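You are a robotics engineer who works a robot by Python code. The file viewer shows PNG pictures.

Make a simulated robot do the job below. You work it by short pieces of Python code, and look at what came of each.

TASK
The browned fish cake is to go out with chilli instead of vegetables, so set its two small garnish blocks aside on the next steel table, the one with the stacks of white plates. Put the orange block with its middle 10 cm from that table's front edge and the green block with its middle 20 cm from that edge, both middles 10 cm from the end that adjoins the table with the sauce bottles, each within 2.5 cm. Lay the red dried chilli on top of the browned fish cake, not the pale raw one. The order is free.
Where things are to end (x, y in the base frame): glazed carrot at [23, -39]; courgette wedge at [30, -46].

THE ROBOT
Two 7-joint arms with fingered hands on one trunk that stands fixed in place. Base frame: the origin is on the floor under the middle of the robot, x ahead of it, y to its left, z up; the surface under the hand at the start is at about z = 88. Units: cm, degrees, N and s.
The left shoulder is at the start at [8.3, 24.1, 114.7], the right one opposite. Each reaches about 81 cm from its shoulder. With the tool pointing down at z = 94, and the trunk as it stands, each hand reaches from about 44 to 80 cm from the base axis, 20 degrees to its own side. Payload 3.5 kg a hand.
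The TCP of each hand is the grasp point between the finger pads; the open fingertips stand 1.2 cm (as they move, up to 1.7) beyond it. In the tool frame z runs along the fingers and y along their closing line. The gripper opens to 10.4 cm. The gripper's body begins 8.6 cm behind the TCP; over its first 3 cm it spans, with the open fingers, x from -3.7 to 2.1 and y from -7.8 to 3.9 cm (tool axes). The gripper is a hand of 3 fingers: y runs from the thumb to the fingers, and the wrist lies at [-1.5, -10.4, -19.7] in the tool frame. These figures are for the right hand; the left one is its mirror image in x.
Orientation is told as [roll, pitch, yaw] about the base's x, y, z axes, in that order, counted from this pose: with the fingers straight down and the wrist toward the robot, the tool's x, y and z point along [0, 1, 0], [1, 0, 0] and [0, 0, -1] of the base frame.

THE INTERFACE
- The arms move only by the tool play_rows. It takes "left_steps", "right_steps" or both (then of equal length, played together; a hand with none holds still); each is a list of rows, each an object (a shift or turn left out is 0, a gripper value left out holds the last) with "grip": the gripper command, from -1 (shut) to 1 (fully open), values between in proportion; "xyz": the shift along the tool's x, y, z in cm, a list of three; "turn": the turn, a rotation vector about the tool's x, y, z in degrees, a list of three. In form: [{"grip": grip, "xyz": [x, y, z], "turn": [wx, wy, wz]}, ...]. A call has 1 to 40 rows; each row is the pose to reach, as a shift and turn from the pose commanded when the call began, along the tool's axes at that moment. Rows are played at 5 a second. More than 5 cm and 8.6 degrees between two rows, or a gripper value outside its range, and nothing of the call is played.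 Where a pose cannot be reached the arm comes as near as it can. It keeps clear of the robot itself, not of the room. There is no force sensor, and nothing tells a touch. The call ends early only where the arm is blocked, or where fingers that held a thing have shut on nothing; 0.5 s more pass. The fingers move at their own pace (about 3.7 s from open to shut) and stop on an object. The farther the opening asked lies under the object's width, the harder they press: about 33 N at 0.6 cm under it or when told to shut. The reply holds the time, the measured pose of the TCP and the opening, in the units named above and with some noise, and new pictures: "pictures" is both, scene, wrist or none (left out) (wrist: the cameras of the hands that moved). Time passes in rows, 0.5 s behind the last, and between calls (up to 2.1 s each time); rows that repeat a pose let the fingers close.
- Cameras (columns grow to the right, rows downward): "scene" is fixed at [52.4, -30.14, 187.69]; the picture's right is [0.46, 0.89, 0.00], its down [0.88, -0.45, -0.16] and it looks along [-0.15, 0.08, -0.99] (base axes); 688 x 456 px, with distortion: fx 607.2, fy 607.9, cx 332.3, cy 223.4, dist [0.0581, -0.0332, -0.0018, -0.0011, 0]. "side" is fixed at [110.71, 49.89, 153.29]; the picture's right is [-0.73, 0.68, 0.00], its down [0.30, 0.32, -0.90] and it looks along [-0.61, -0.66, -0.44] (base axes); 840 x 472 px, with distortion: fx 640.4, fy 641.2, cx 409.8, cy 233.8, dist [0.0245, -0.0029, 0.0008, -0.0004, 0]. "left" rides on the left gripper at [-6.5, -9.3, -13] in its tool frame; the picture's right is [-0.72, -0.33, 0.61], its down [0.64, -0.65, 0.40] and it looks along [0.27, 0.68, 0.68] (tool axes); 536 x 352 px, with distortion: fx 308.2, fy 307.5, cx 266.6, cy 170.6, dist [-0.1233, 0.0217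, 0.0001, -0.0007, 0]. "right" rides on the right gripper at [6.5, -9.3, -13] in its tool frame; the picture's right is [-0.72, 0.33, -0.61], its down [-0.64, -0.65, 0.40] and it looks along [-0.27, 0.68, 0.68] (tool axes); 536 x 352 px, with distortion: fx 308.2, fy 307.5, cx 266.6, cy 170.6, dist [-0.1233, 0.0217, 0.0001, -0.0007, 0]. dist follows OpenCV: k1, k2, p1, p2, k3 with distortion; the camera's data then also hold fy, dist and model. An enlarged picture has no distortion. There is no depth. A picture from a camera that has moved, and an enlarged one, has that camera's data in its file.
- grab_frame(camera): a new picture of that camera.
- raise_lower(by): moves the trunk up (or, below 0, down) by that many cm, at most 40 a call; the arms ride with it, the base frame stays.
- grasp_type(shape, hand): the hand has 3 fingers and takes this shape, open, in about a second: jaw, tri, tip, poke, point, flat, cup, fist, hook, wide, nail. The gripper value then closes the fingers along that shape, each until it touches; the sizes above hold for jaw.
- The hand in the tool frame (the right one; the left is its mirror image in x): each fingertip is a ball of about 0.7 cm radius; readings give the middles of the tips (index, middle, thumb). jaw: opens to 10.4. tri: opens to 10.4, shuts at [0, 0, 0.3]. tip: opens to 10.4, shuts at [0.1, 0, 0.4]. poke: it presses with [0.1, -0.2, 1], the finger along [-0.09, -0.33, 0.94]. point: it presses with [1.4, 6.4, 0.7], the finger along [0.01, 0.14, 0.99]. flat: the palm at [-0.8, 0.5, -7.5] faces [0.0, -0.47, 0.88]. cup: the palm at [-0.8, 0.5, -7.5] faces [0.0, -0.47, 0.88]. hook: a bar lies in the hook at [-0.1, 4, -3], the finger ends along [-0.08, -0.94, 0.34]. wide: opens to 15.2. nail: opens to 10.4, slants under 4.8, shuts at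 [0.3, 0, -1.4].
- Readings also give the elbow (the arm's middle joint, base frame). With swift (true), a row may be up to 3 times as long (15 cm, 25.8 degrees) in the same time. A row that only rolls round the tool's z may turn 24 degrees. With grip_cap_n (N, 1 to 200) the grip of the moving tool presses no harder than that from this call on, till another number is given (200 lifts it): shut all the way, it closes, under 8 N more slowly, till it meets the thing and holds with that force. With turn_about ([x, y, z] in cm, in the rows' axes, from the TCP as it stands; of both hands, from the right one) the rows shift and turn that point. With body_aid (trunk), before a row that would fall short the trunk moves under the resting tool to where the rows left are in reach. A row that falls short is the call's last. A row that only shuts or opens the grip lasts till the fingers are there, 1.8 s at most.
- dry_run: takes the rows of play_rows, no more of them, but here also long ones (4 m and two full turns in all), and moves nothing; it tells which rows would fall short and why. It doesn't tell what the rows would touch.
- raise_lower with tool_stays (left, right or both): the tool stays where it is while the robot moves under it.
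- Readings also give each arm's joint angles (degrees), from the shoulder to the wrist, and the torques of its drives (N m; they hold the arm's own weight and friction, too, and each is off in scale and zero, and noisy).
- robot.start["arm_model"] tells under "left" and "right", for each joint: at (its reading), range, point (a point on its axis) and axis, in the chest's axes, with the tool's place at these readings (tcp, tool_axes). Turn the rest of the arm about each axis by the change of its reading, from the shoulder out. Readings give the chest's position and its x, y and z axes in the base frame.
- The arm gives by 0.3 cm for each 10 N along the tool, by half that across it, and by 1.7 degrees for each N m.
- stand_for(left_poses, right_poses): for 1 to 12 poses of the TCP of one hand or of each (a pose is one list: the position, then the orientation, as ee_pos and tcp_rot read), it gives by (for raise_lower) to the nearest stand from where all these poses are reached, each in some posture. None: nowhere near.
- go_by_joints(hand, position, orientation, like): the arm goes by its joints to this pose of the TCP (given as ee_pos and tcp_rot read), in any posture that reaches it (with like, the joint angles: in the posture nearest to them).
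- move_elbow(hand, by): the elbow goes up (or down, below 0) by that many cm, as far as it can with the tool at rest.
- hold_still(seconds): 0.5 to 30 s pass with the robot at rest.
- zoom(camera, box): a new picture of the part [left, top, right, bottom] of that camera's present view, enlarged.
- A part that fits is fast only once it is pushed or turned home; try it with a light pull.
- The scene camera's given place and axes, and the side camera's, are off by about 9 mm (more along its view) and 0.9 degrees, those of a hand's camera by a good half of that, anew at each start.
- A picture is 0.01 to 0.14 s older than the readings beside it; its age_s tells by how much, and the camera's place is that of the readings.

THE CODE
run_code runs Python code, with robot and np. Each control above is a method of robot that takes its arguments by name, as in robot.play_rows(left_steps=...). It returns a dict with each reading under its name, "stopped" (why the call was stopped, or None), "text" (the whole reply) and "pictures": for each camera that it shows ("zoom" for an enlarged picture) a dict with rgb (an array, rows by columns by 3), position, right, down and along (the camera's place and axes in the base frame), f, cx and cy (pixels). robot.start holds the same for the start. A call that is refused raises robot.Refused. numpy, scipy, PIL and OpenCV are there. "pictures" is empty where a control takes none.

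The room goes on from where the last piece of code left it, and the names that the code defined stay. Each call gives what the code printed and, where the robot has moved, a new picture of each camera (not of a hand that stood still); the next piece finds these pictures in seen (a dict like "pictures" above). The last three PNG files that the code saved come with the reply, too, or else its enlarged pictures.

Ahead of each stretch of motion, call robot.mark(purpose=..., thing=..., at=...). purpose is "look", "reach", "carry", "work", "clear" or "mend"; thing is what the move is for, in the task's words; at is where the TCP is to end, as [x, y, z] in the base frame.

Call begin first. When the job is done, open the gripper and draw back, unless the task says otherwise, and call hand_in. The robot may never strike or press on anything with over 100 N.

Request:
begin()

```text
The code runs in /workdir/runs/start0.
time: 0.0
left_ee_pos: [47.09, -4.16, 125.74]
left_tcp_rot: [-0.1, 0.1, 0.1]
left_width: 10.38
left_shape: jaw
left_fingertips: [[-0.61, 5.73, 0.28], [1.09, 6.0, 0.35], [0.03, -5.87, 0.23]]
left_joint angles: [136.0, 1.3, -73.3, 74.6, -95.7, 105.7, -107.7]
left_joint torques: [11.07, 2.33, 4.0, -1.62, -0.6, -0.22, 0.07]
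left_elbow: [32.19, 21.95, 133.17]
right_ee_pos: [33.02, -39.17, 109.66]
right_tcp_rot: [-0.1, -0.1, 0.2]
right_width: 10.36
right_shape: jaw
right_fingertips: [[0.63, 5.74, 0.3], [-1.07, 5.87, 0.4], [-0.06, -5.89, 0.21]]
right_joint angles: [2.5, 74.1, 59.2, 137.7, 92.2, -107.3, 35.2]
right_joint torques: [3.09, 9.16, 3.3, -1.95, -0.24, 0.43, 0.09]
right_elbow: [9.07, -53.73, 108.66]
trunk travel left (down, up): [-24.4, 51.0]
chest position: [6.37, 0.02, 115.05]
chest axes: [[0.9843, 0.0004, -0.1764], [-0.0004, 1.0, 0.0], [0.1764, 0.0001, 0.9843]]
at 0 s; pictures: scene, right, left, side
```

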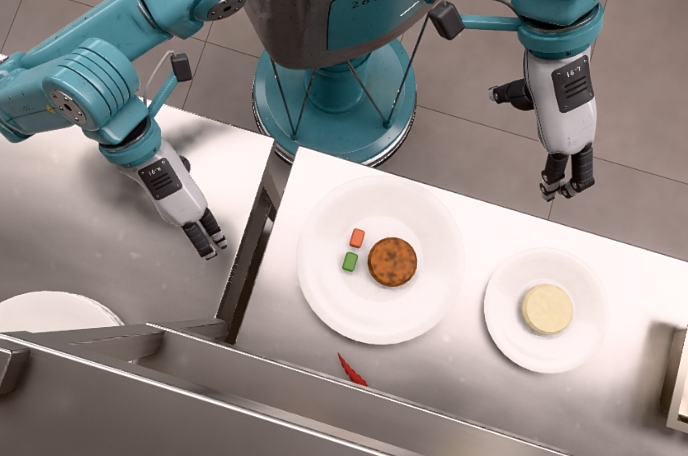

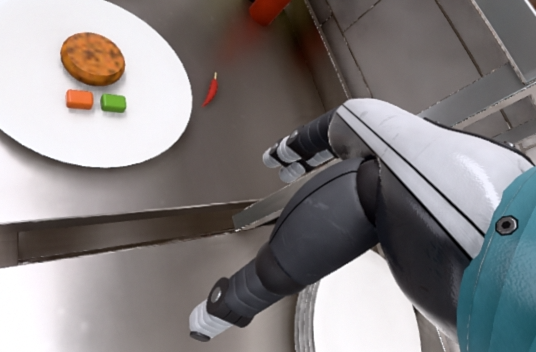

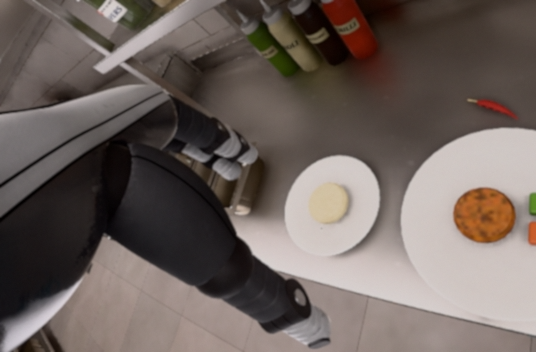

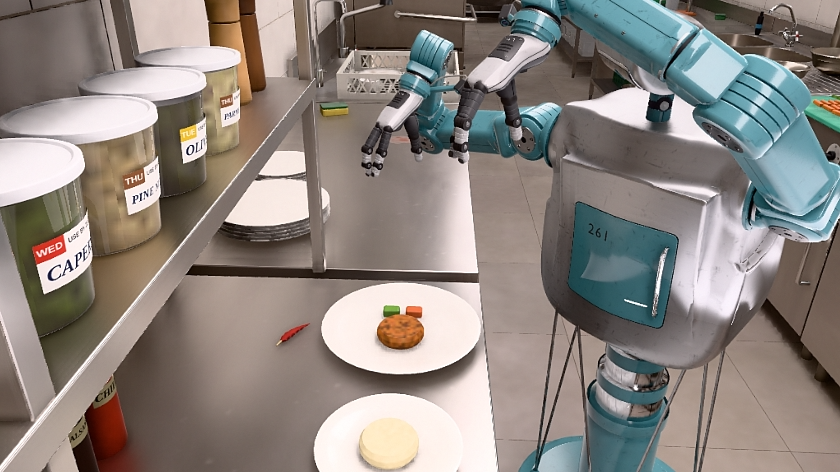

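```python
import cv2, json
from PIL import Image
S=robot.start
print(S.keys())
for k,v in S['pictures'].items():
    print(k,{a:(b if a!='rgb' else b.shape) for a,b in v.items()})
print(json.dumps(S['arm_model'],default=str))
z1=robot.zoom(camera='scene',box=[320,205,440,305])
z2=robot.zoom(camera='side',box=[260,270,460,380])
z3=robot.zoom(camera='right',box=[40,15,240,145])
for z in (z1,z2,z3):
    print(z['text']); print({a:(b if a!='rgb' else b.shape) for a,b in z['pictures']['zoom'].items()})
```

```text
dict_keys(['stopped', 'text', 'time', 'left_ee_pos', 'left_tcp_rot', 'left_width', 'left_shape', 'left_fingertips', 'left_joint angles', 'left_joint torques', 'left_elbow', 'right_ee_pos', 'right_tcp_rot', 'right_width', 'right_shape', 'right_fingertips', 'right_joint angles', 'right_joint torques', 'right_elbow', 'trunk travel left (down, up)', 'chest position', 'chest axes', 'pictures', 'arm_model'])
scene {'position': array([ 52.4 , -30.14, 187.69]), 'right': array([0.4586, 0.8886, 0.    ]), 'down': array([ 0.8765, -0.4524, -0.1649]), 'along': array([-0.1465,  0.0756, -0.9863]), 'f': 607.2, 'cx': 332.3, 'cy': 223.4, 'fy': 607.9, 'dist': array([ 0.0581, -0.0332, -0.0018, -0.0011,  0.    ]), 'model': 'radial', 'age_s': 0.043, 'rgb': (456, 688, 3)}
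right {'position': array([ 23.68, -32.74, 122.54]), 'right': array([ 0.3284, -0.7179,  0.6138]), 'down': array([-0.6508, -0.643 , -0.4037]), 'along': array([ 0.6844, -0.267 , -0.6784]), 'f': 308.2, 'cx': 266.6, 'cy': 170.6, 'fy': 307.5, 'dist': array([-1.233e-01,  2.170e-02,  1.000e-04, -7.000e-04,  0.000e+00]), 'model': 'radial', 'age_s': 0.032, 'rgb': (352, 536, 3)}
left {'position': array([ 37.63, -10.84, 138.81]), 'right': array([-0.3268, -0.7191, -0.6132]), 'down': array([-0.6529,  0.6409, -0.4037]), 'along': array([ 0.6833,  0.2684, -0.6789]), 'f': 308.2, 'cx': 266.6, 'cy': 170.6, 'fy': 307.5, 'dist': array([-1.233e-01,  2.170e-02,  1.000e-04, -7.000e-04,  0.000e+00]), 'model': 'radial', 'age_s': 0.027, 'rgb': (352, 536, 3)}
side {'position': array([110.71,  49.89, 153.29]), 'right': array([-0.7334,  0.6798,  0.    ]), 'down': array([ 0.2976,  0.3211, -0.8991]), 'along': array([-0.6111, -0.6594, -0.4378]), 'f': 640.4, 'cx': 409.8, 'cy': 233.8, 'fy': 641.2, 'dist': array([ 0.0245, -0.0029,  0.0008, -0.0004,  0.    ]), 'model': 'radial', 'age_s': 0.049, 'rgb': (472, 840, 3)}
{"left": {"at": [136.05, 1.31, -73.31, 74.55, -95.68, 105.74, -107.68], "range": [[-66.0, 170.0], [-23.0, 147.0], [-147.0, 147.0], [2.0, 144.0], [-164.0, 164.0], [-115.0, 115.0], [-172.0, 172.0]], "point": [[2.0, 17.35, 0.0], [2.0, 24.05, 0.0], [8.28, 24.26, 6.51], [22.38, 21.99, 22.33], [24.45, 14.62, 27.71], [24.45, -2.74, 35.26], [28.49, -2.74, 31.53]], "axis": [[0.0, -1.0, 0.0], [-0.7199, 0.0, 0.694], [-0.6939, -0.0229, -0.7197], [0.6942, -0.2871, -0.6601], [-0.0003, 0.9169, -0.3991], [0.6476, 0.3042, 0.6986], [-0.7333, -0.0001, 0.6799]], "slides": [false, false, false, false, false, false, false], "tcp": [38.22, -4.25, 17.69], "tool_axes": [[-0.0005, 1.0, -0.0004], [0.9843, 0.0006, 0.1765],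 [0.1765, -0.0003, -0.9843]]}, "right": {"at": [2.53, 74.13, 59.16, 137.68, 92.23, -107.31, 35.24], "range": [[-66.0, 170.0], [-23.0, 147.0], [-147.0, 147.0], [2.0, 144.0], [-164.0, 164.0], [-115.0, 115.0], [-172.0, 172.0]], "point": [[2.0, -17.35, 0.0], [2.0, -24.05, 0.0], [2.11, -32.76, -2.47], [3.73, -53.74, -5.8], [7.54, -51.17, 2.35], [13.43, -40.7, 16.98], [17.46, -40.7, 13.24]], "axis": [[0.0, -1.0, 0.0], [-0.999, 0.0, -0.0441], [0.0121, -0.9619, -0.2732], [-0.8795, -0.1402, 0.4547], [0.3114, 0.5531, 0.7727], [0.3938, -0.8152, 0.4248], [0.7331, -0.0004, -0.6802]], "slides": [false, false, false, false, false, false, false], "tcp": [27.18, -39.21, -0.6], "tool_axes": [[-0.0016, 1.0, -0.0022], [0.9844, 0.0019, 0.1761], [0.1761, -0.0019, -0.9844]]}}
4.53 times; it has an f, cx and cy of its own
{'position': array([ 52.4 , -30.14, 187.69]), 'right': array([0.4586, 0.8886, 0.    ]), 'down': array([ 0.8765, -0.4524, -0.1649]), 'along': array([-0.1465,  0.0756, -0.9863]), 'f': 2748.7, 'cx': 128.3, 'cy': 83.2, 'age_s': 0.043, 'rgb': (452, 688, 3)}
4.21 times; it has an f, cx and cy of its own
{'position': array([110.71,  49.89, 153.29]), 'right': array([-0.7334,  0.6798,  0.    ]), 'down': array([ 0.2976,  0.3211, -0.8991]), 'along': array([-0.6111, -0.6594, -0.4378]), 'f': 2693.1, 'cx': 628.8, 'cy': -145.1, 'age_s': 0.049, 'rgb': (475, 840, 3)}
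2.38 times; it has an f, cx and cy of its own
{'position': array([ 23.68, -32.74, 122.54]), 'right': array([ 0.3284, -0.7179,  0.6138]), 'down': array([-0.6508, -0.643 , -0.4037]), 'along': array([ 0.6844, -0.267 , -0.6784]), 'f': 733.5, 'cx': 598.5, 'cy': 411.9, 'age_s': 0.032, 'rgb': (351, 536, 3)}
at 0 s; pictures: 002_zoom.png, 003_zoom.png, 004_zoom.png
```

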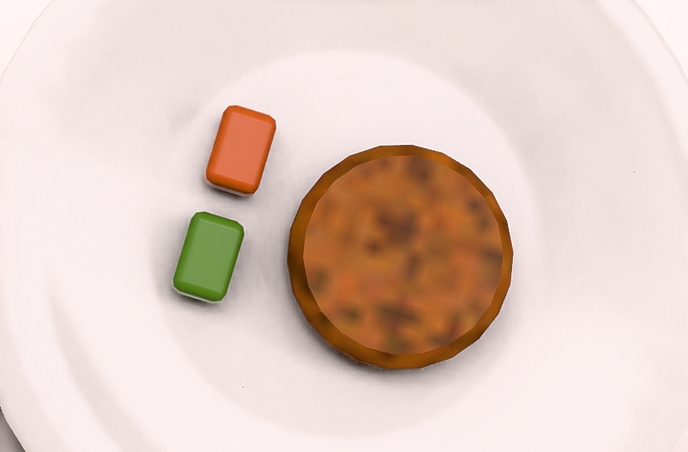

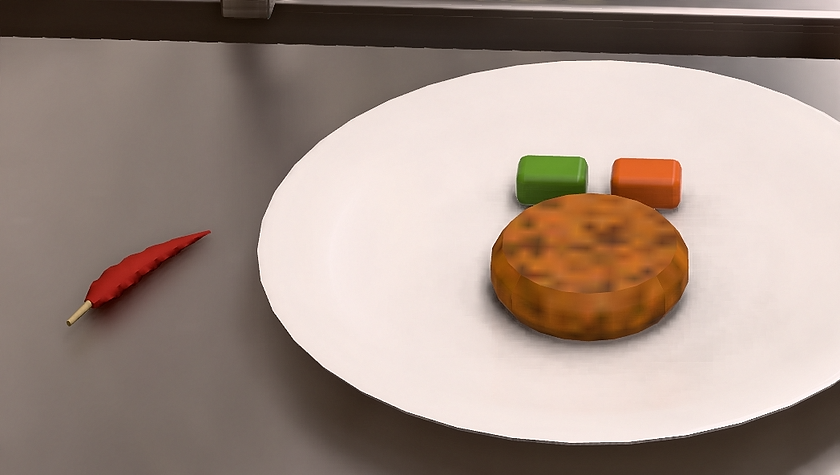

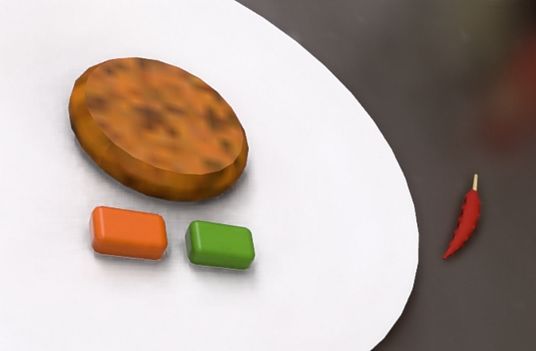

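```python
def K(c):
    return np.array([[c['f'],0,c['cx']],[0,c.get('fy',c['f']),c['cy']],[0,0,1.]])
def Rm(c): return np.array([c['right'],c['down'],c['along']],float)
def ray(c,uv):
    d=np.array(c.get('dist',np.zeros(5)),float)
    p=cv2.undistortPoints(np.array([[uv]],float),K(c),d)[0,0]
    v=Rm(c).T@np.array([p[0],p[1],1.]); return np.array(c['position'],float),v/np.linalg.norm(v)
def onz(c,uv,z):
    o,v=ray(c,uv); return o+v*(z-o[2])/v[2]
def proj(c,P):
    P=np.atleast_2d(np.array(P,float)); Q=(P-np.array(c['position']))@Rm(c).T
    d=np.array(c.get('dist',np.zeros(5)),float)
    return cv2.projectPoints(Q,np.zeros(3),np.zeros(3),K(c),d)[0][:,0]
def tri(obs):
    A=np.zeros((3,3));b=np.zeros(3);rs=[]
    for c,uv in obs:
        o,v=ray(c,uv);M=np.eye(3)-np.outer(v,v);A+=M;b+=M@o;rs.append((o,M))
    P=np.linalg.solve(A,b)
    return P,[round(float(np.linalg.norm(M@(P-o))),2) for o,M in rs]
np.set_printoptions(precision=2,suppress=True)
P0=S['pictures']
Z1,Z2,Z3=[z['pictures']['zoom'] for z in (z1,z2,z3)]
print('orange',tri([(Z1,(241,149)),(Z2,(647,172)),(Z3,(128,225))]))
print('green',tri([(Z1,(209,256)),(Z2,(552,169)),(Z3,(221,238))]))
print('cake',tri([(Z1,(403,254)),(Z2,(592,243)),(Z3,(163,116))]))
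print('chilli tip',tri([(Z2,(211,231)),(Z3,(443,259)),(P0['scene'],(338,353)),(P0['left'],(516,117))]))
print('chilli stem',tri([(Z2,(68,323)),(Z3,(476,175)),(P0['left'],(467,100))]))
z4=robot.zoom(camera='scene',box=[170,110,400,400])
z5=robot.zoom(camera='left',box=[400,70,536,260])
z6=robot.zoom(camera='side',box=[290,130,540,320])
Z4,Z5,Z6=[z['pictures']['zoom'] for z in (z4,z5,z6)]
```

```text
orange (array([ 43.35, -20.89,  91.33]), [1.45, 0.79, 0.91])
green (array([ 46.14, -23.64,  91.35]), [1.39, 0.87, 0.73])
cake (array([ 49.18, -17.76,  91.81]), [1.41, 0.8, 0.77])
chilli tip (array([ 58.33, -31.71,  89.58]), [0.7, 0.38, 1.7, 1.41])
chilli stem (array([ 67.27, -29.73,  89.52]), [0.24, 0.6, 0.51])
at 0 s; pictures: 005_zoom.png, 006_zoom.png, 007_zoom.png
```

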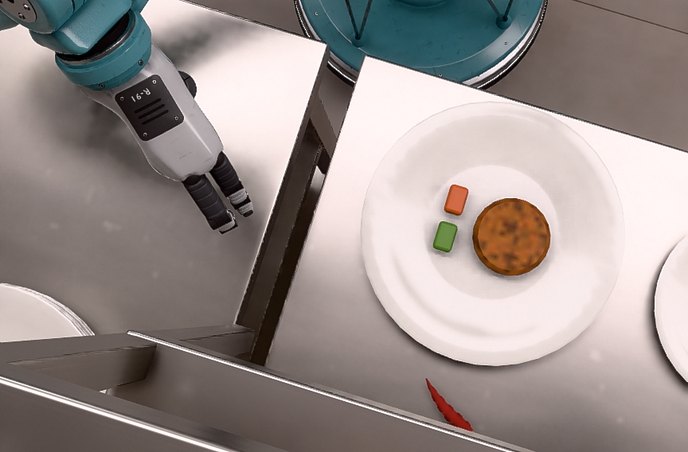

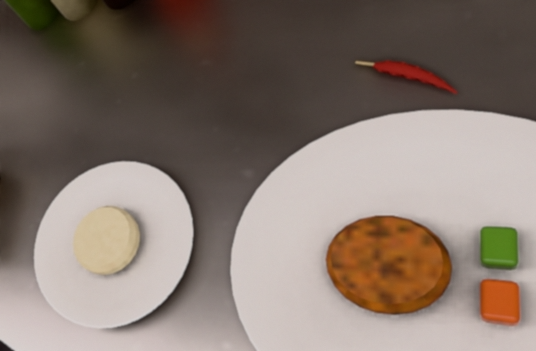

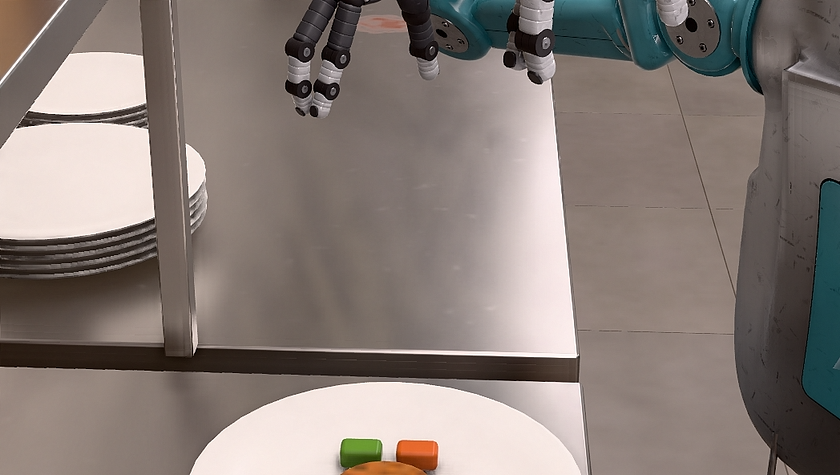

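```python
from scipy.spatial.transform import Rotation as Rot
R0=np.array([[0,1,0],[1,0,0],[0,0,-1.]]).T
def Rtool(rpy): return Rot.from_euler('xyz',rpy,degrees=True).as_matrix()@R0
def tips(r,h): return np.array(r[h+'_ee_pos'])+np.array(r[h+'_fingertips'])@Rtool(r[h+'_tcp_rot']).T
print(tips(S,'right'),tips(S,'left'))
def zoom(cam,box): return robot.zoom(camera=cam,box=box)['pictures']['zoom']
def show(c,name,pts=None,s=1,col=(0,255,0)):
    im=np.ascontiguousarray(c['rgb']).copy()
    if s!=1: im=cv2.resize(im,None,fx=s,fy=s,interpolation=cv2.INTER_CUBIC)
    if pts is not None:
        for p in proj(c,pts):
            cv2.drawMarker(im,(int(round((p[0]+.5)*s-.5)),int(round((p[1]+.5)*s-.5))),col,cv2.MARKER_CROSS,8,1)
    Image.fromarray(im).save(name)
T=np.vstack([tips(S,'right'),tips(S,'left')])
Za=zoom('side',[350,110,540,190]);show(Za,'a.png',T)
Zb=zoom('scene',[160,180,280,270]);show(Zb,'b.png',T)
Zc=zoom('scene',[470,70,630,210]);show(Zc,'c.png',T)
```

```text
[[ 38.76 -38.52 109.37]
 [ 38.89 -40.22 109.27]
 [ 27.13 -39.25 109.44]] [[ 52.82  -4.76 125.45]
 [ 53.09  -3.06 125.38]
 [ 41.22  -4.14 125.52]]
at 0 s; pictures: a.png, b.png, c.png
```

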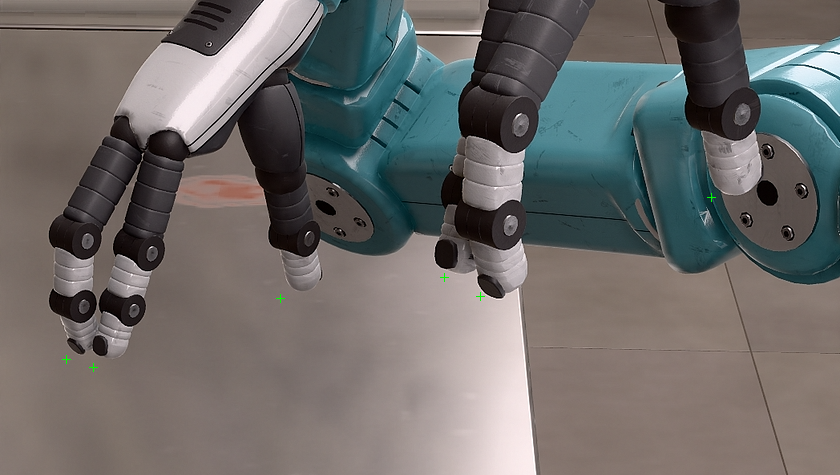

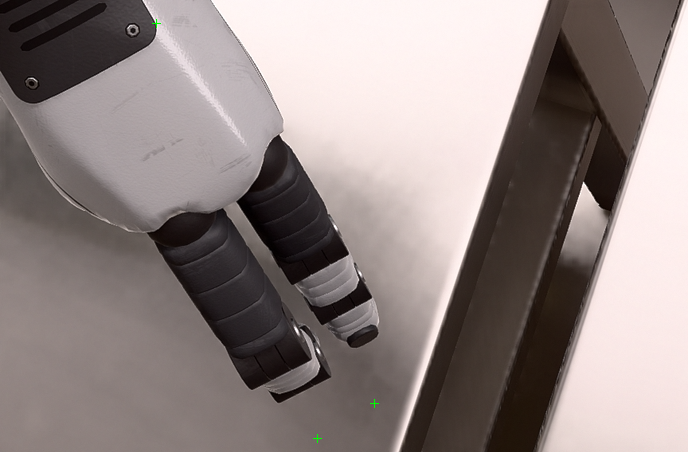

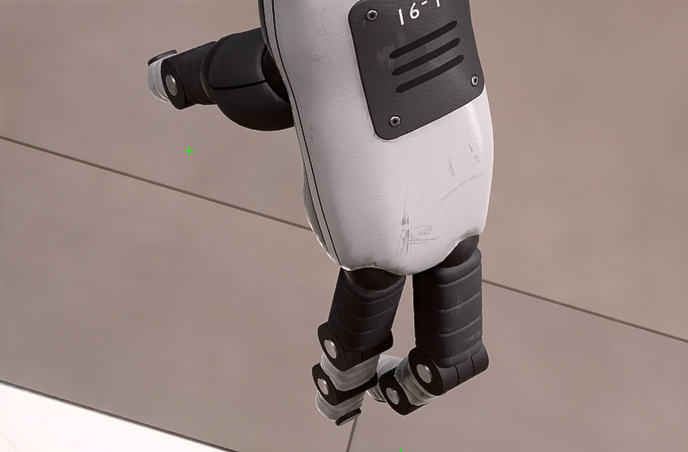

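```python
Zd=zoom('right',[170,130,330,352]);show(Zd,'a.png',T[:3],2)
Ze=zoom('left',[190,130,350,352]);show(Ze,'b.png',T[3:],2)
Zf=zoom('right',[0,150,300,300]);show(Zf,'c.png',None,2)
print(proj(Zd,T[:3]),proj(Ze,T[3:]),proj(Za,T),proj(Zb,T),proj(Zc,T))
```

```text
[[317.13  44.67]
 [342.53  67.72]
 [214.93 319.57]] [[237.03  48.07]
 [210.88  68.64]
 [337.61 317.45]] [[ 93.36 366.69]
 [ 65.86 359.15]
 [279.64 298.27]
 [444.03 276.89]
 [479.79 295.65]
 [711.04 197.16]] [[ 374.06  402.75]
 [ 317.34  438.07]
 [ 156.46   22.63]
 [2006.89  176.91]
 [2082.86  151.78]
 [1753.81 -314.73]] [[-701.74  613.68]
 [-738.36  636.48]
 [-842.23  368.26]
 [ 352.45  467.87]
 [ 401.49  451.65]
 [ 189.05  150.46]]
at 0 s; pictures: a.png, b.png, c.png
```

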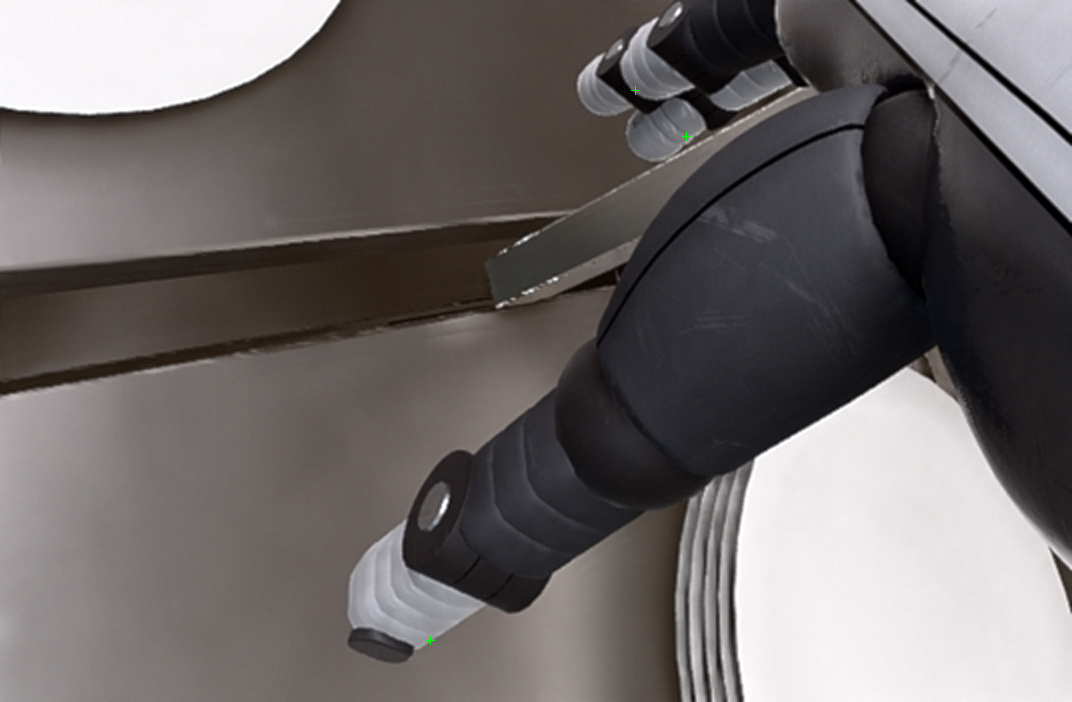

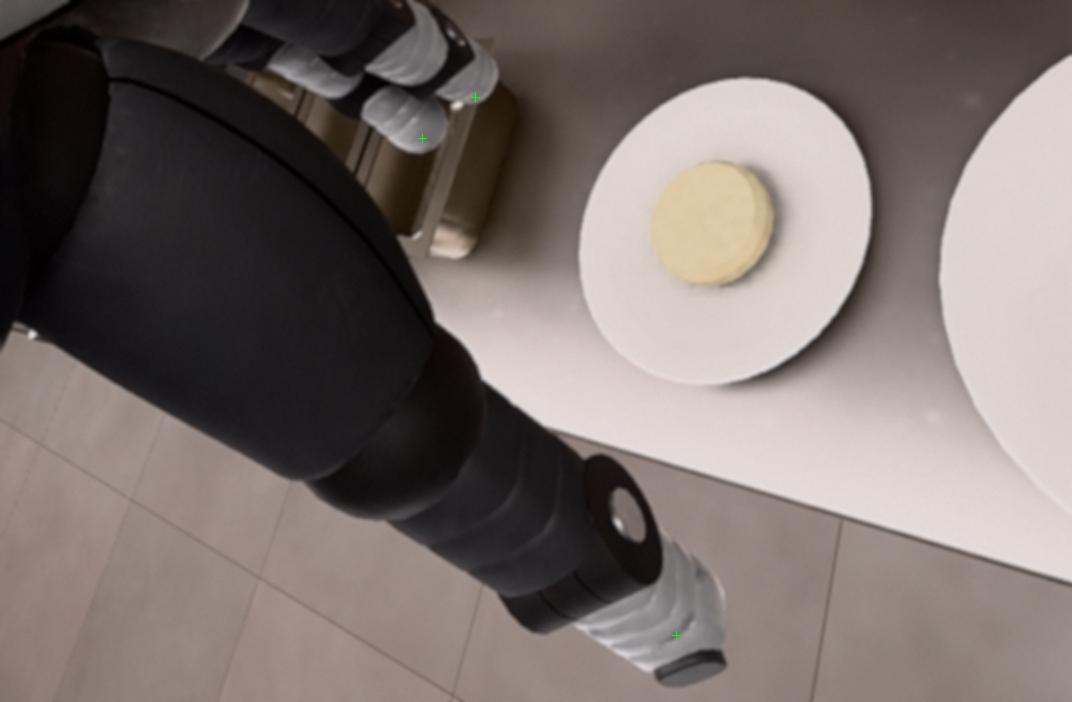

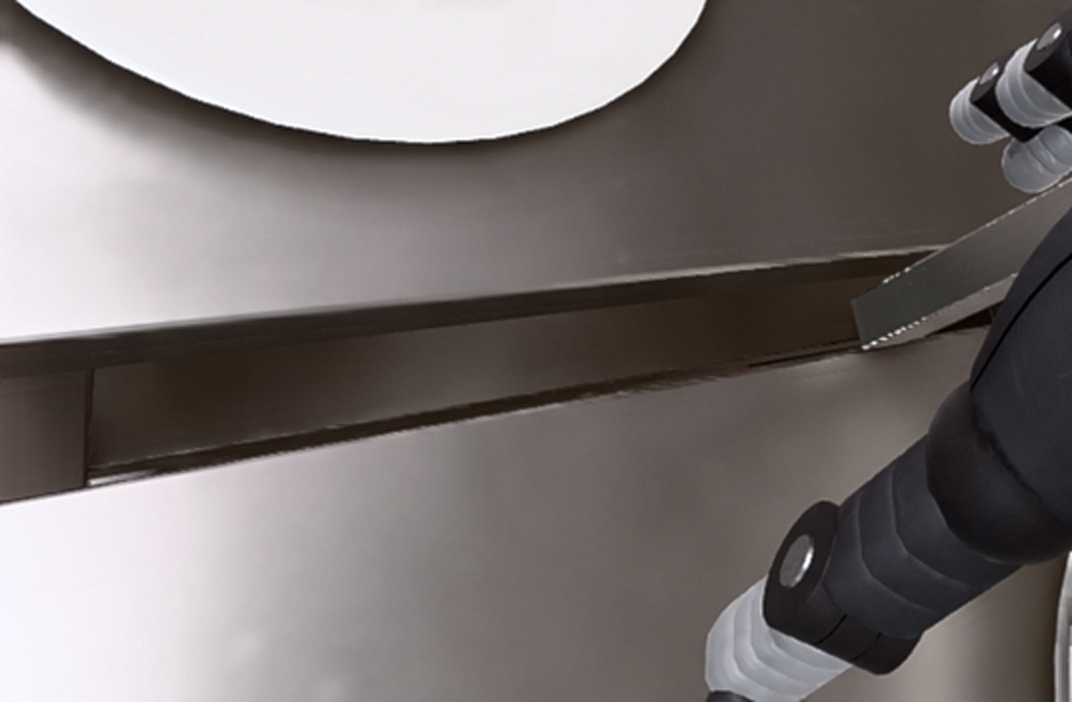

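```python
Zg=zoom('scene',[230,115,344,191]);show(Zg,'a.png')
Zh=zoom('side',[410,240,550,319]);show(Zh,'b.png')
Zi=zoom('scene',[300,330,414,406]);show(Zi,'c.png')
```

```text
at 0 s; pictures: a.png, b.png, c.png
```

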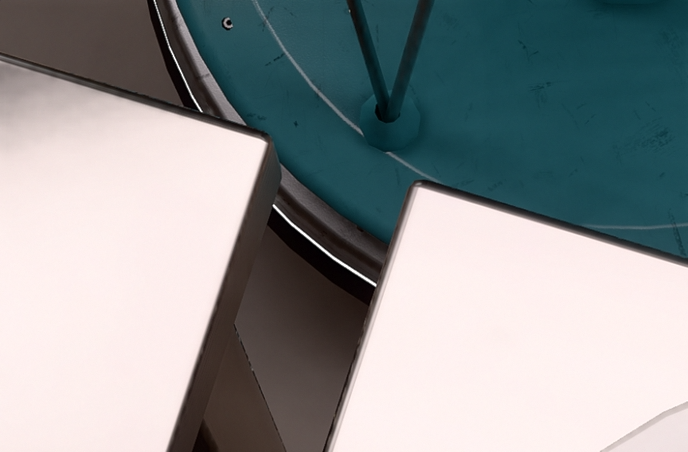

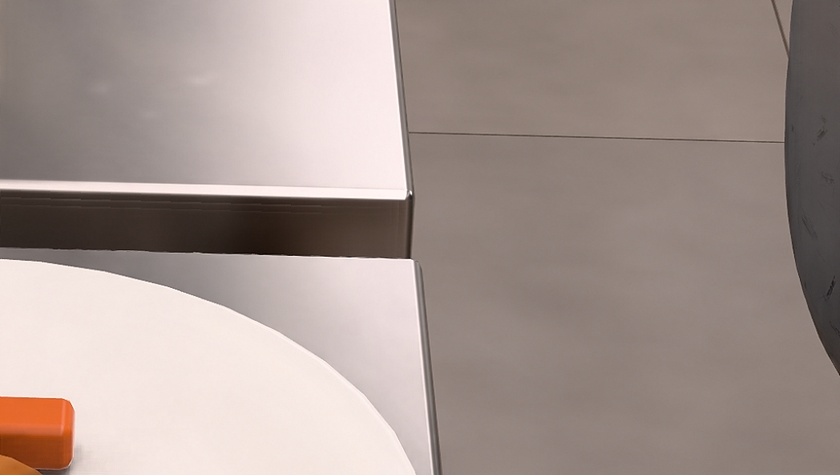

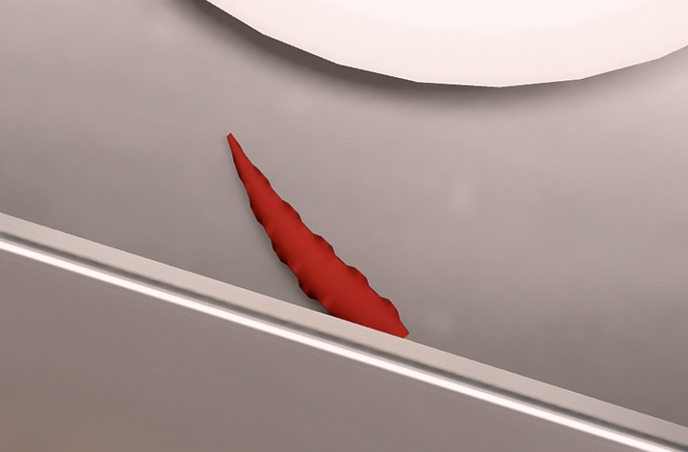

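```python
Zj=zoom('scene',[460,240,640,380]);show(Zj,'a.png')
Zk=zoom('side',[300,380,480,472]);show(Zk,'b.png')
Zl=zoom('side',[230,300,370,379]);show(Zl,'c.png')
```

```text
at 0 s; pictures: a.png, b.png, c.png
```

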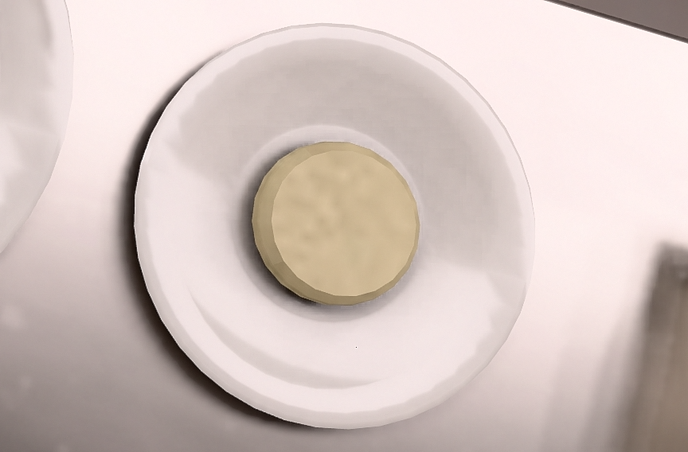

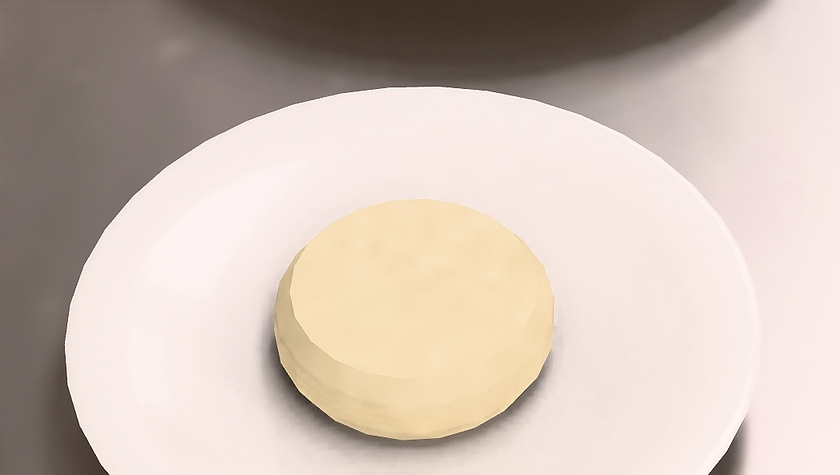

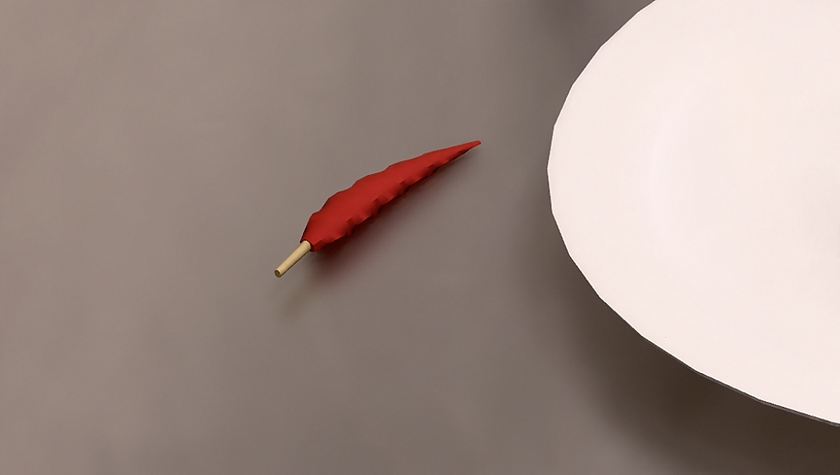

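```python
from scipy.optimize import least_squares
names=['scene','side','right','left']
for c,n in [(Z1,'scene'),(Z2,'side'),(Z3,'right'),(Z4,'scene'),(Z5,'left'),(Z6,'side'),(Za,'side'),(Zb,'scene'),(Zc,'scene'),(Zd,'right'),(Ze,'left'),(Zf,'right'),(Zg,'scene'),(Zh,'side'),(Zi,'scene'),(Zj,'scene'),(Zk,'side'),(Zl,'side')]+[(P0[n],n) for n in names]: c['name']=n
def zoom(cam,box):
    c=robot.zoom(camera=cam,box=box)['pictures']['zoom'];c['name']=cam;return c
CAL={n:np.zeros(6) for n in names}
def fix(c,cal=None):
    e=(cal or CAL)[c['name']]; R=Rm(c); d=dict(c)
    d['position']=np.array(c['position'])+R.T@e[:3]
    R2=Rot.from_rotvec(np.radians(e[3:])).as_matrix()@R
    d['right'],d['down'],d['along']=R2; return d
# (picture, uv, sigma px)
OBS={
'orange':[(Z1,(241.5,149),2),(Z2,(647,168),3),(Z3,(128,221),2),(Z5,(502,302),2)],
'green':[(Z1,(209,256),2),(Z2,(552,165),3),(Z3,(222,235),2),(Z5,(500,246),2)],
'cake':[(Z1,(403.5,254.5),1.5),(Z2,(592,243),1.5),(Z3,(163.5,116),1),(Z5,(391,259),2)],
'pale':[(Zj,(344.5,223),1.5),(Zk,(417,288),1.5),(Ze,(704/2,223/2),1)],
'ctip':[(Zi,(229,133),2),(Zl,(481,142),2),(Z3,(443,259),1),(Z5,(458,94),1.5)],
'cstem':[(Zl,(277,274),2),(Z3,(476,175),1),(Z5,(355,63),1)],
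'cbase':[(Zi,(405,339),4),(Zl,(306,245),2),(Z3,(475,190),1),(Z5,(375,65),1)],
'cornB':[(Zg,(270,135),2),(Zh,(411,192),3)],
'cornA':[(Zg,(414,180),2),(Zh,(418,260),3)],
}
KN=[(T[0],Za,(113,343),4),(T[1],Za,(85,337),4),(T[2],Za,(303,276),4),(T[3],Za,(461,254),5),(T[4],Za,(503,274),5),(T[5],Za,(737,171),5),
(T[0],Zb,(351,322),8),(T[5],Zc,(165,76),8),(T[3],Zc,(335,402),8),
(T[0],Zd,(302,44),3),(T[1],Zd,(328,66.5),3),(T[2],Zd,(196,303),6),
(T[3],Ze,(235.5,38),3),(T[4],Ze,(209,62),3),(T[5],Ze,(341.5,309),6)]
def ba(OBS,KN,extra=None):
    keys=list(OBS)
    x0=np.concatenate([np.zeros(24)]+[tri([(fix(c),uv) for c,uv,s in OBS[k]])[0] for k in keys])
    def un(x): return {n:x[6*i:6*i+6] for i,n in enumerate(names)},{k:x[24+3*i:27+3*i] for i,k in enumerate(keys)}
    def f(x):
        cal,pts=un(x);r=[]
        for n in names:
            s=np.array([.55,.55,.9,.55,.55,.55])*(1 if n in('scene','side') else .55)
            r+=list(cal[n]/s)
        for k in keys:
            for c,uv,s in OBS[k]: r+=list((proj(fix(c,cal),pts[k])[0]-uv)/s)
        for P,c,uv,s in KN: r+=list((proj(fix(c,cal),P)[0]-uv)/s)
        if extra: r+=list(extra(cal,pts))
        return np.array(r)
    s=least_squares(f,x0); cal,pts=un(s.x)
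    sd=np.sqrt(np.diag(np.linalg.inv(s.jac.T@s.jac))); _,sp=un(sd)
    print('cost',2*s.cost,len(s.fun)-len(x0))
    for n in names: print(n,cal[n])
    for k in keys: print(k,pts[k],sp[k],[np.round(proj(fix(c,cal),pts[k])[0]-uv,1) for c,uv,_ in OBS[k]])
    return cal,pts
CAL,PT=ba(OBS,KN)
for P,c,uv,s in KN: print(c['name'],proj(fix(c),P)[0]-uv)
```

```text
cost 42.491090527897036 63
scene [ 0.34  0.51  0.12  1.39 -0.24 -0.36]
side [0.3  0.26 0.79 0.28 0.51 0.52]
right [ 0.58  0.07 -0.71  0.03  0.03  0.1 ]
left [-0.    0.38  0.21 -0.19 -0.09 -0.17]
orange [ 44.91 -20.87  90.71] [0.11 0.11 0.17] [array([ 1.5, -0. ]), array([-0.5, -0.9]), array([-0.7,  1. ]), array([ 1. , -1.5])]
green [ 47.74 -23.68  90.7 ] [0.12 0.11 0.17] [array([1.3, 0.5]), array([ 0.1, -0.4]), array([-0.5,  0.5]), array([ 1.6, -0.6])]
cake [ 50.81 -17.72  91.16] [0.12 0.11 0.15] [array([-1.7, -0.7]), array([-0.9,  0.3]), array([ 0.2, -0.4]), array([-3.7,  2.7])]
pale [68.75  0.38 91.15] [0.17 0.15 0.18] [array([-0.3, -0. ]), array([0.7, 0.2]), array([-0. , -1.3])]
ctip [ 59.47 -32.08  88.39] [0.13 0.12 0.17] [array([0.6, 0.3]), array([-0.1, -0.3]), array([-0.1,  0.1]), array([0.6, 0.3])]
cstem [ 67.74 -29.78  88.91] [0.15 0.13 0.18] [array([-0.1,  0.5]), array([ 0.1, -0.5]), array([0.7, 0.2])]
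cbase [ 66.35 -30.49  88.87] [0.15 0.13 0.18] [array([-0.2,  2.9]), array([ 0.6, -0.8]), array([-0.2,  0.6]), array([-0.7,  0.2])]
cornB [ 23.24 -25.05  88.1 ] [0.16 0.14 0.23] [array([-0.1,  0.2]), array([ 0.6, -0.1])]
cornA [ 26.23 -22.03  87.94] [0.15 0.13 0.22] [array([ 0. , -0.1]), array([-0.2,  0. ])]
side [-0.09  1.03]
side [ 0.39 -0.73]
side [-1.57  1.13]
side [ 3.22 -1.33]
side [-2.92 -2.25]
side [-1.3   4.07]
scene [-3.13 -9.69]
scene [5.83 5.61]
scene [-1.1  -2.36]
right [ 2.18 -0.42]
right [ 1.1  -0.55]
right [3.32 0.49]
left [0.51 3.05]
left [0.67 0.17]
left [-2.5   0.64]
at 0 s; pictures: none, as the robot has not moved
```

```python
F=fix
print('B end',[onz(F(Z4),uv,88) for uv in [(326,44),(280,180),(236,322)]])
print('B front',[onz(F(Z4),uv,88) for uv in [(326,44),(184,0)]],onz(F(Z6),(551,85),88))
print('A end',[onz(F(Z4),uv,88) for uv in [(365,56),(266,363)]],'A front',onz(F(Z4),(687,151),88))
for n,pp in [('or',[(226,102),(279,117),(256,198),(203,182)]),('gr',[(194,209),(247,222),(224,305),(171,290)])]:
    q=np.array([onz(F(Z1),uv,90.1) for uv in pp]);print(n,q,q.mean(0),np.linalg.norm(q-np.roll(q,1,0),axis=1))
    d=(q[2]+q[3]-q[0]-q[1]);print(np.degrees(np.arctan2(d[1],d[0])))
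print('cake',[onz(F(Z1),uv,90.2) for uv in [(288,257),(513,257),(400,145),(400,369)]])
# plate rim
def circ(obs,x0):
    def f(x):
        return [np.linalg.norm(onz(F(c),uv,x[2])[:2]-x[:2])-x[3] for c,uv in obs]
    s=least_squares(f,x0);return s.x,np.round(s.fun,2)
print('plate',circ([(Z4,(361,235)),(Z4,(624,235)),(Z4,(495,365)),(Z4,(495,102)),(Z2,(258,255)),(Z2,(600,443)),(Z2,(600,60)),(Z3,(418,250)),(Zf,(215,71.5)),(Z5,(231,265)),(Z5,(450,110))],[50,-19,90,13]))
print('well',[onz(F(Z1),uv,88.8) for uv in [(345,49),(538,240),(345,437),(152,240)]])
Zm=zoom('side',[0,0,420,472]);show(Zm,'a.png',None,2)
Zn=zoom('left',[0,0,270,177]);show(Zn,'b.png',None,2)
Zo=zoom('scene',[0,260,300,456]);show(Zo,'c.png',None,2)
```

```text
B end [array([ 23.23, -25.2 ,  88.  ]), array([ 34.17, -36.2 ,  88.  ]), array([ 45.32, -46.84,  88.  ])]
B front [array([ 23.23, -25.2 ,  88.  ]), array([ 11.71, -36.61,  88.  ])] [-21.87 -70.58  88.  ]
A end [array([ 26.36, -22.09,  88.  ]), array([ 50.49, -45.95,  88.  ])] A front [51.44  3.44 88.  ]
or [[ 43.09 -20.56  90.1 ]
 [ 44.44 -19.14  90.1 ]
 [ 46.63 -21.23  90.1 ]
 [ 45.24 -22.64  90.1 ]] [ 44.85 -20.89  90.1 ] [2.99 1.97 3.03 1.97]
-43.8409646922637
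gr [[ 45.95 -23.37  90.1 ]
 [ 47.23 -21.92  90.1 ]
 [ 49.45 -24.03  90.1 ]
 [ 48.11 -25.44  90.1 ]] [ 47.69 -23.69  90.1 ] [2.99 1.94 3.06 1.95]
-43.561030198410016
cake [array([ 49.01, -21.23,  90.2 ]), array([ 52.72, -14.16,  90.2 ]), array([ 47.34, -15.8 ,  90.2 ]), array([ 54.33, -19.59,  90.2 ])]
plate (array([ 49.49, -19.12,  90.48,  13.53]), array([-0.03, -0.16, -0.11, -0.03,  0.  ,  0.07,  0.04, -0.02,  0.02,
        0.15,  0.07]))
well [array([ 43.25, -15.69,  88.8 ]), array([ 52.59, -12.84,  88.8 ]), array([ 55.56, -22.33,  88.8 ]), array([ 46.14, -25.14,  88.8 ])]
at 0 s; pictures: a.png, b.png, c.png
```

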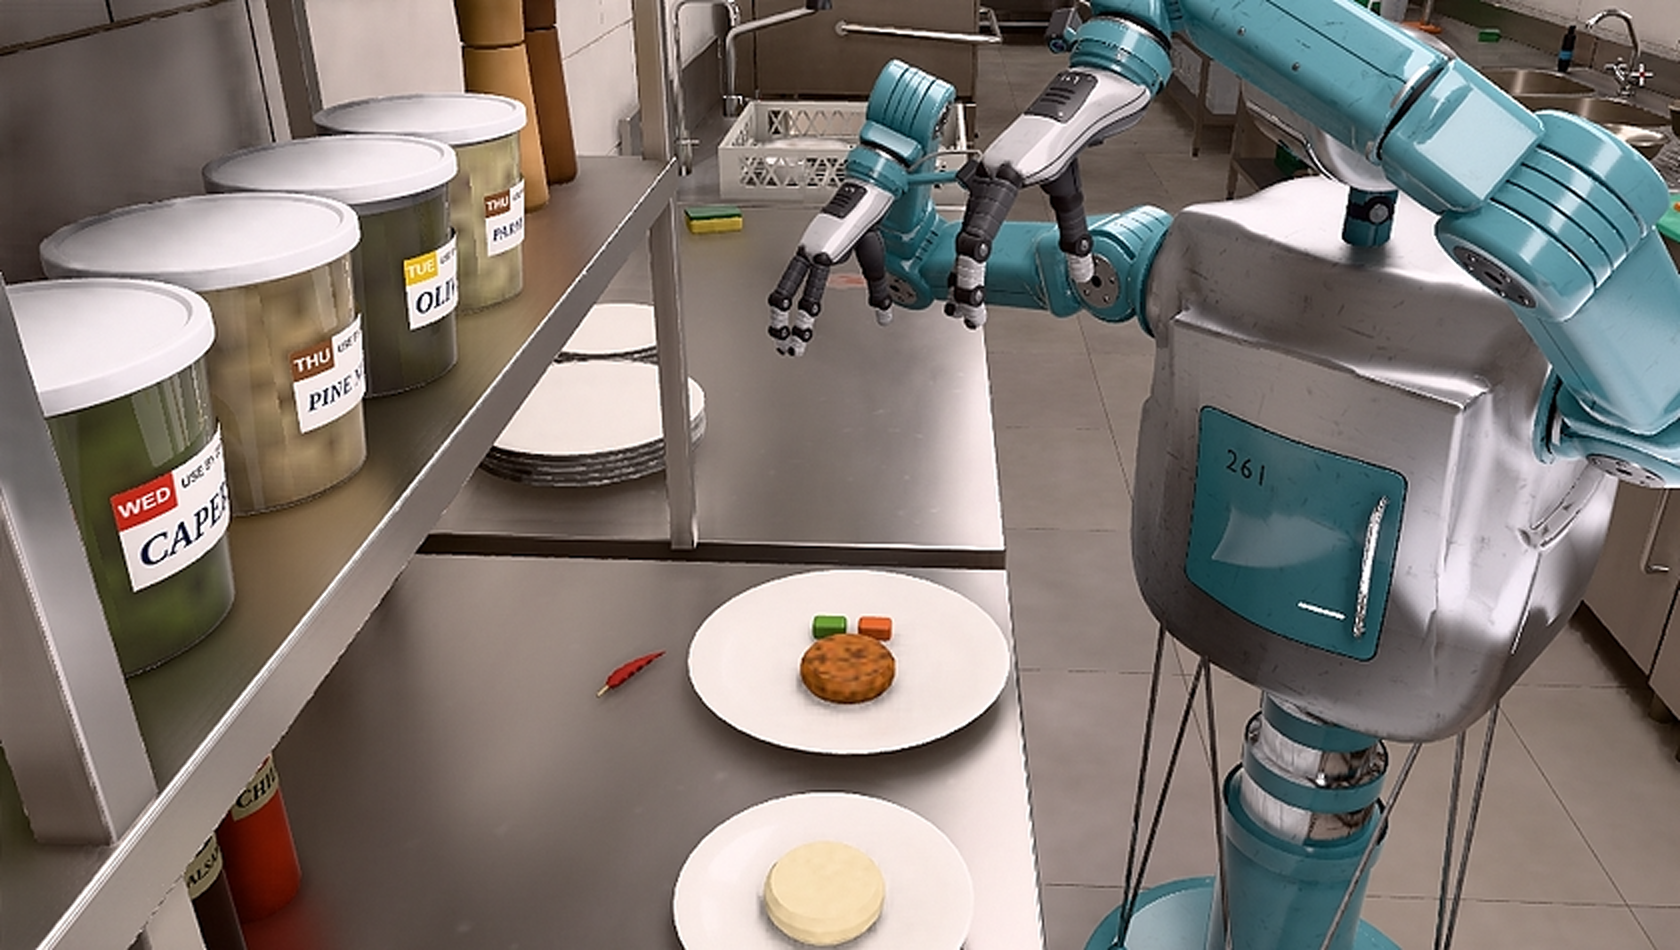

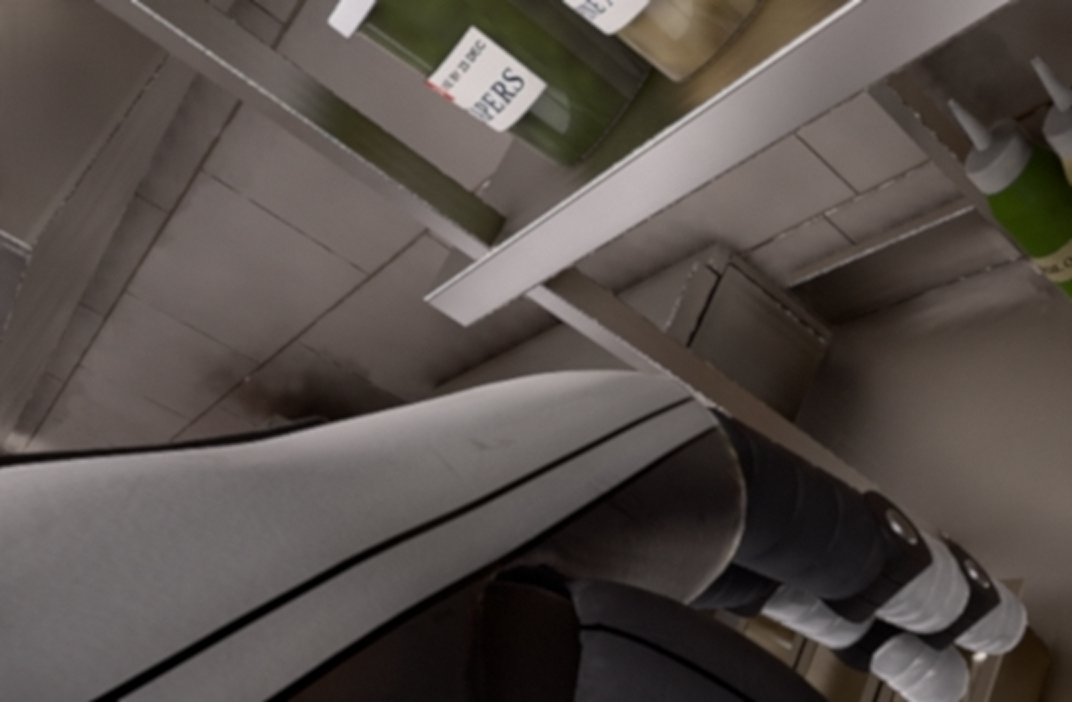

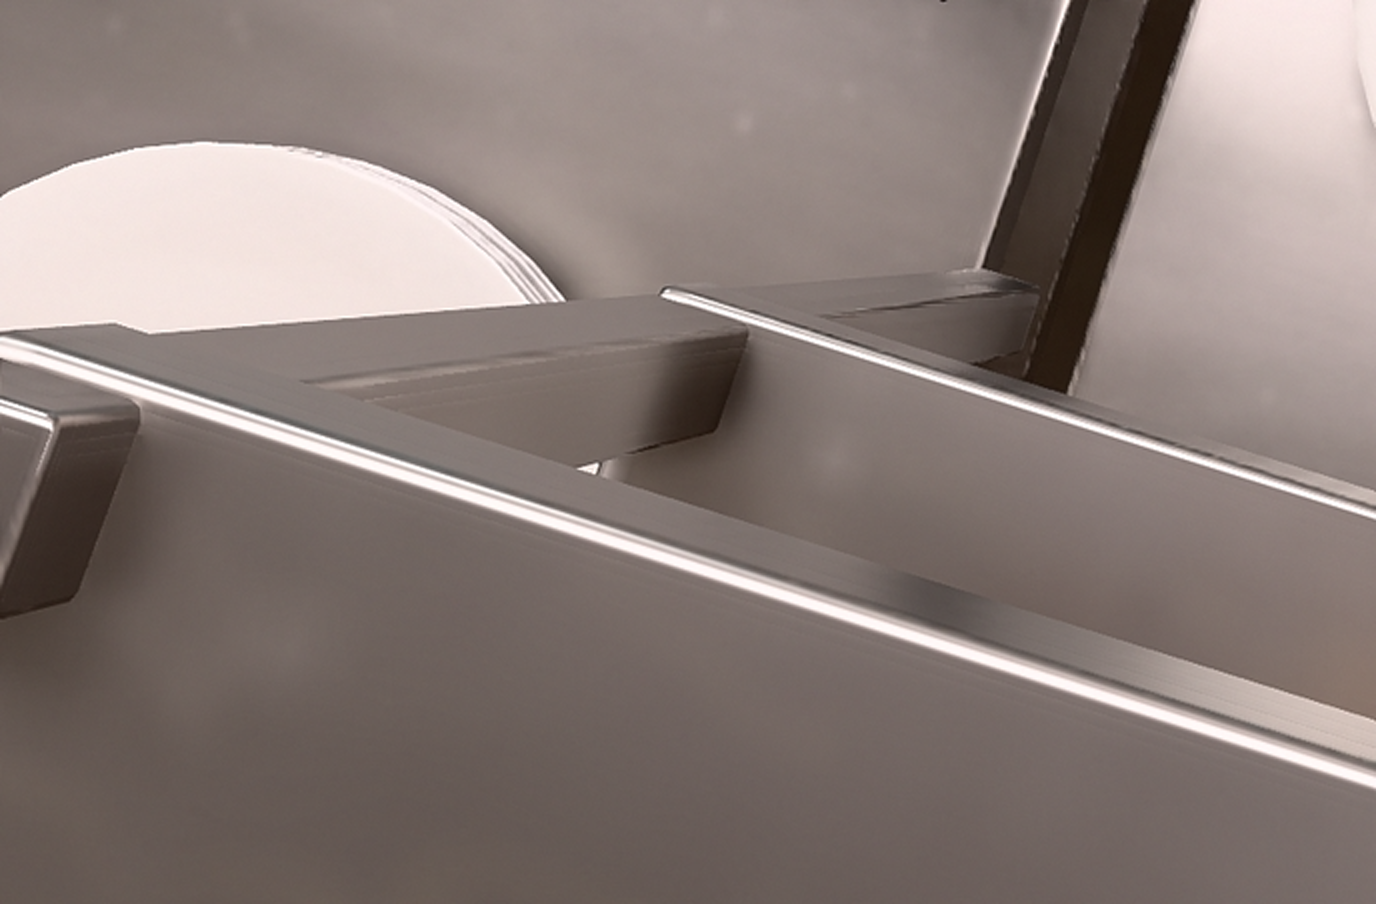

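```python
cB=np.array([23.24,-25.1]); ud=np.array([.7071,-.7071]); ul=np.array([.7071,.7071])
def tb(P): return np.array([(P[:2]-cB)@ud,(P[:2]-cB)@ul,P[2]])
p,e=tri([(F(Zm),(678/2,162/2)),(F(Zo),(662/2,294/2))]);print('shelf corner',p,e,tb(p))
p,e=tri([(F(Zm),(694/2,547/2)),(F(Zo),(1038/2,290/2)),(F(Zf),(852/2,303/2))]);print('post foot',p,e,tb(p))
for k in PT: print(k,PT[k],tb(PT[k]))
print('stack',circ([(Zo,(0,97)),(Zo,(105,71)),(Zo,(200,97)),(Zo,(265,151)),(Z6,(205,172)),(Z6,(90,123)),(Z6,(30,240)),(Z6,(140,224))],[40,-70,94,13]))
print('chilli outline',[onz(F(Zi),uv,88.7) for uv in [(229,133),(247,175),(268,212),(295,248),(332,283),(372,315),(405,339)]])
print('w',np.linalg.norm(onz(F(Zi),(313,296),88.7)-onz(F(Zi),(349,265),88.7)))
for k in ['orange','green']:
    pass
Zp=zoom('side',[370,295,440,335]);show(Zp,'a.png')
Zq=zoom('right',[55,70,145,129]);show(Zq,'b.png',None,2)
Zr=zoom('right',[170,60,260,119]);show(Zr,'c.png',None,2)
```

```text
shelf corner [ 45.57 -46.61 126.52] [0.18, 0.18] [ 31.     0.58 126.52]
post foot [ 47.05 -45.43  88.43] [0.05, 0.12, 0.1] [31.21  2.46 88.43]
orange [ 44.91 -20.87  90.71] [12.33 18.31 90.71]
green [ 47.74 -23.68  90.7 ] [16.32 18.33 90.7 ]
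cake [ 50.81 -17.72  91.16] [14.27 24.71 91.16]
pale [68.75  0.38 91.15] [14.17 50.19 91.15]
ctip [ 59.47 -32.08  88.39] [30.55 20.68 88.39]
cstem [ 67.74 -29.78  88.91] [34.77 28.16 88.91]
cbase [ 66.35 -30.49  88.87] [34.29 26.67 88.87]
cornB [ 23.24 -25.05  88.1 ] [-0.04  0.04 88.1 ]
cornA [ 26.23 -22.03  87.94] [-0.06  4.29 87.94]
stack (array([ 42.43, -73.07,  93.84,  13.64]), array([ 0.02, -0.05, -0.13,  0.08,  0.  ,  0.03, -0.1 ,  0.15]))
chilli outline [array([ 59.43, -32.09,  88.7 ]), array([ 60.63, -32.17,  88.7 ]), array([ 61.73, -32.13,  88.7 ]), array([ 62.89, -31.93,  88.7 ]), array([ 64.14, -31.49,  88.7 ]), array([ 65.36, -30.94,  88.7 ]), array([ 66.31, -30.46,  88.7 ])]
w 1.2468527532881541
at 0 s; pictures: a.png, b.png, c.png
```

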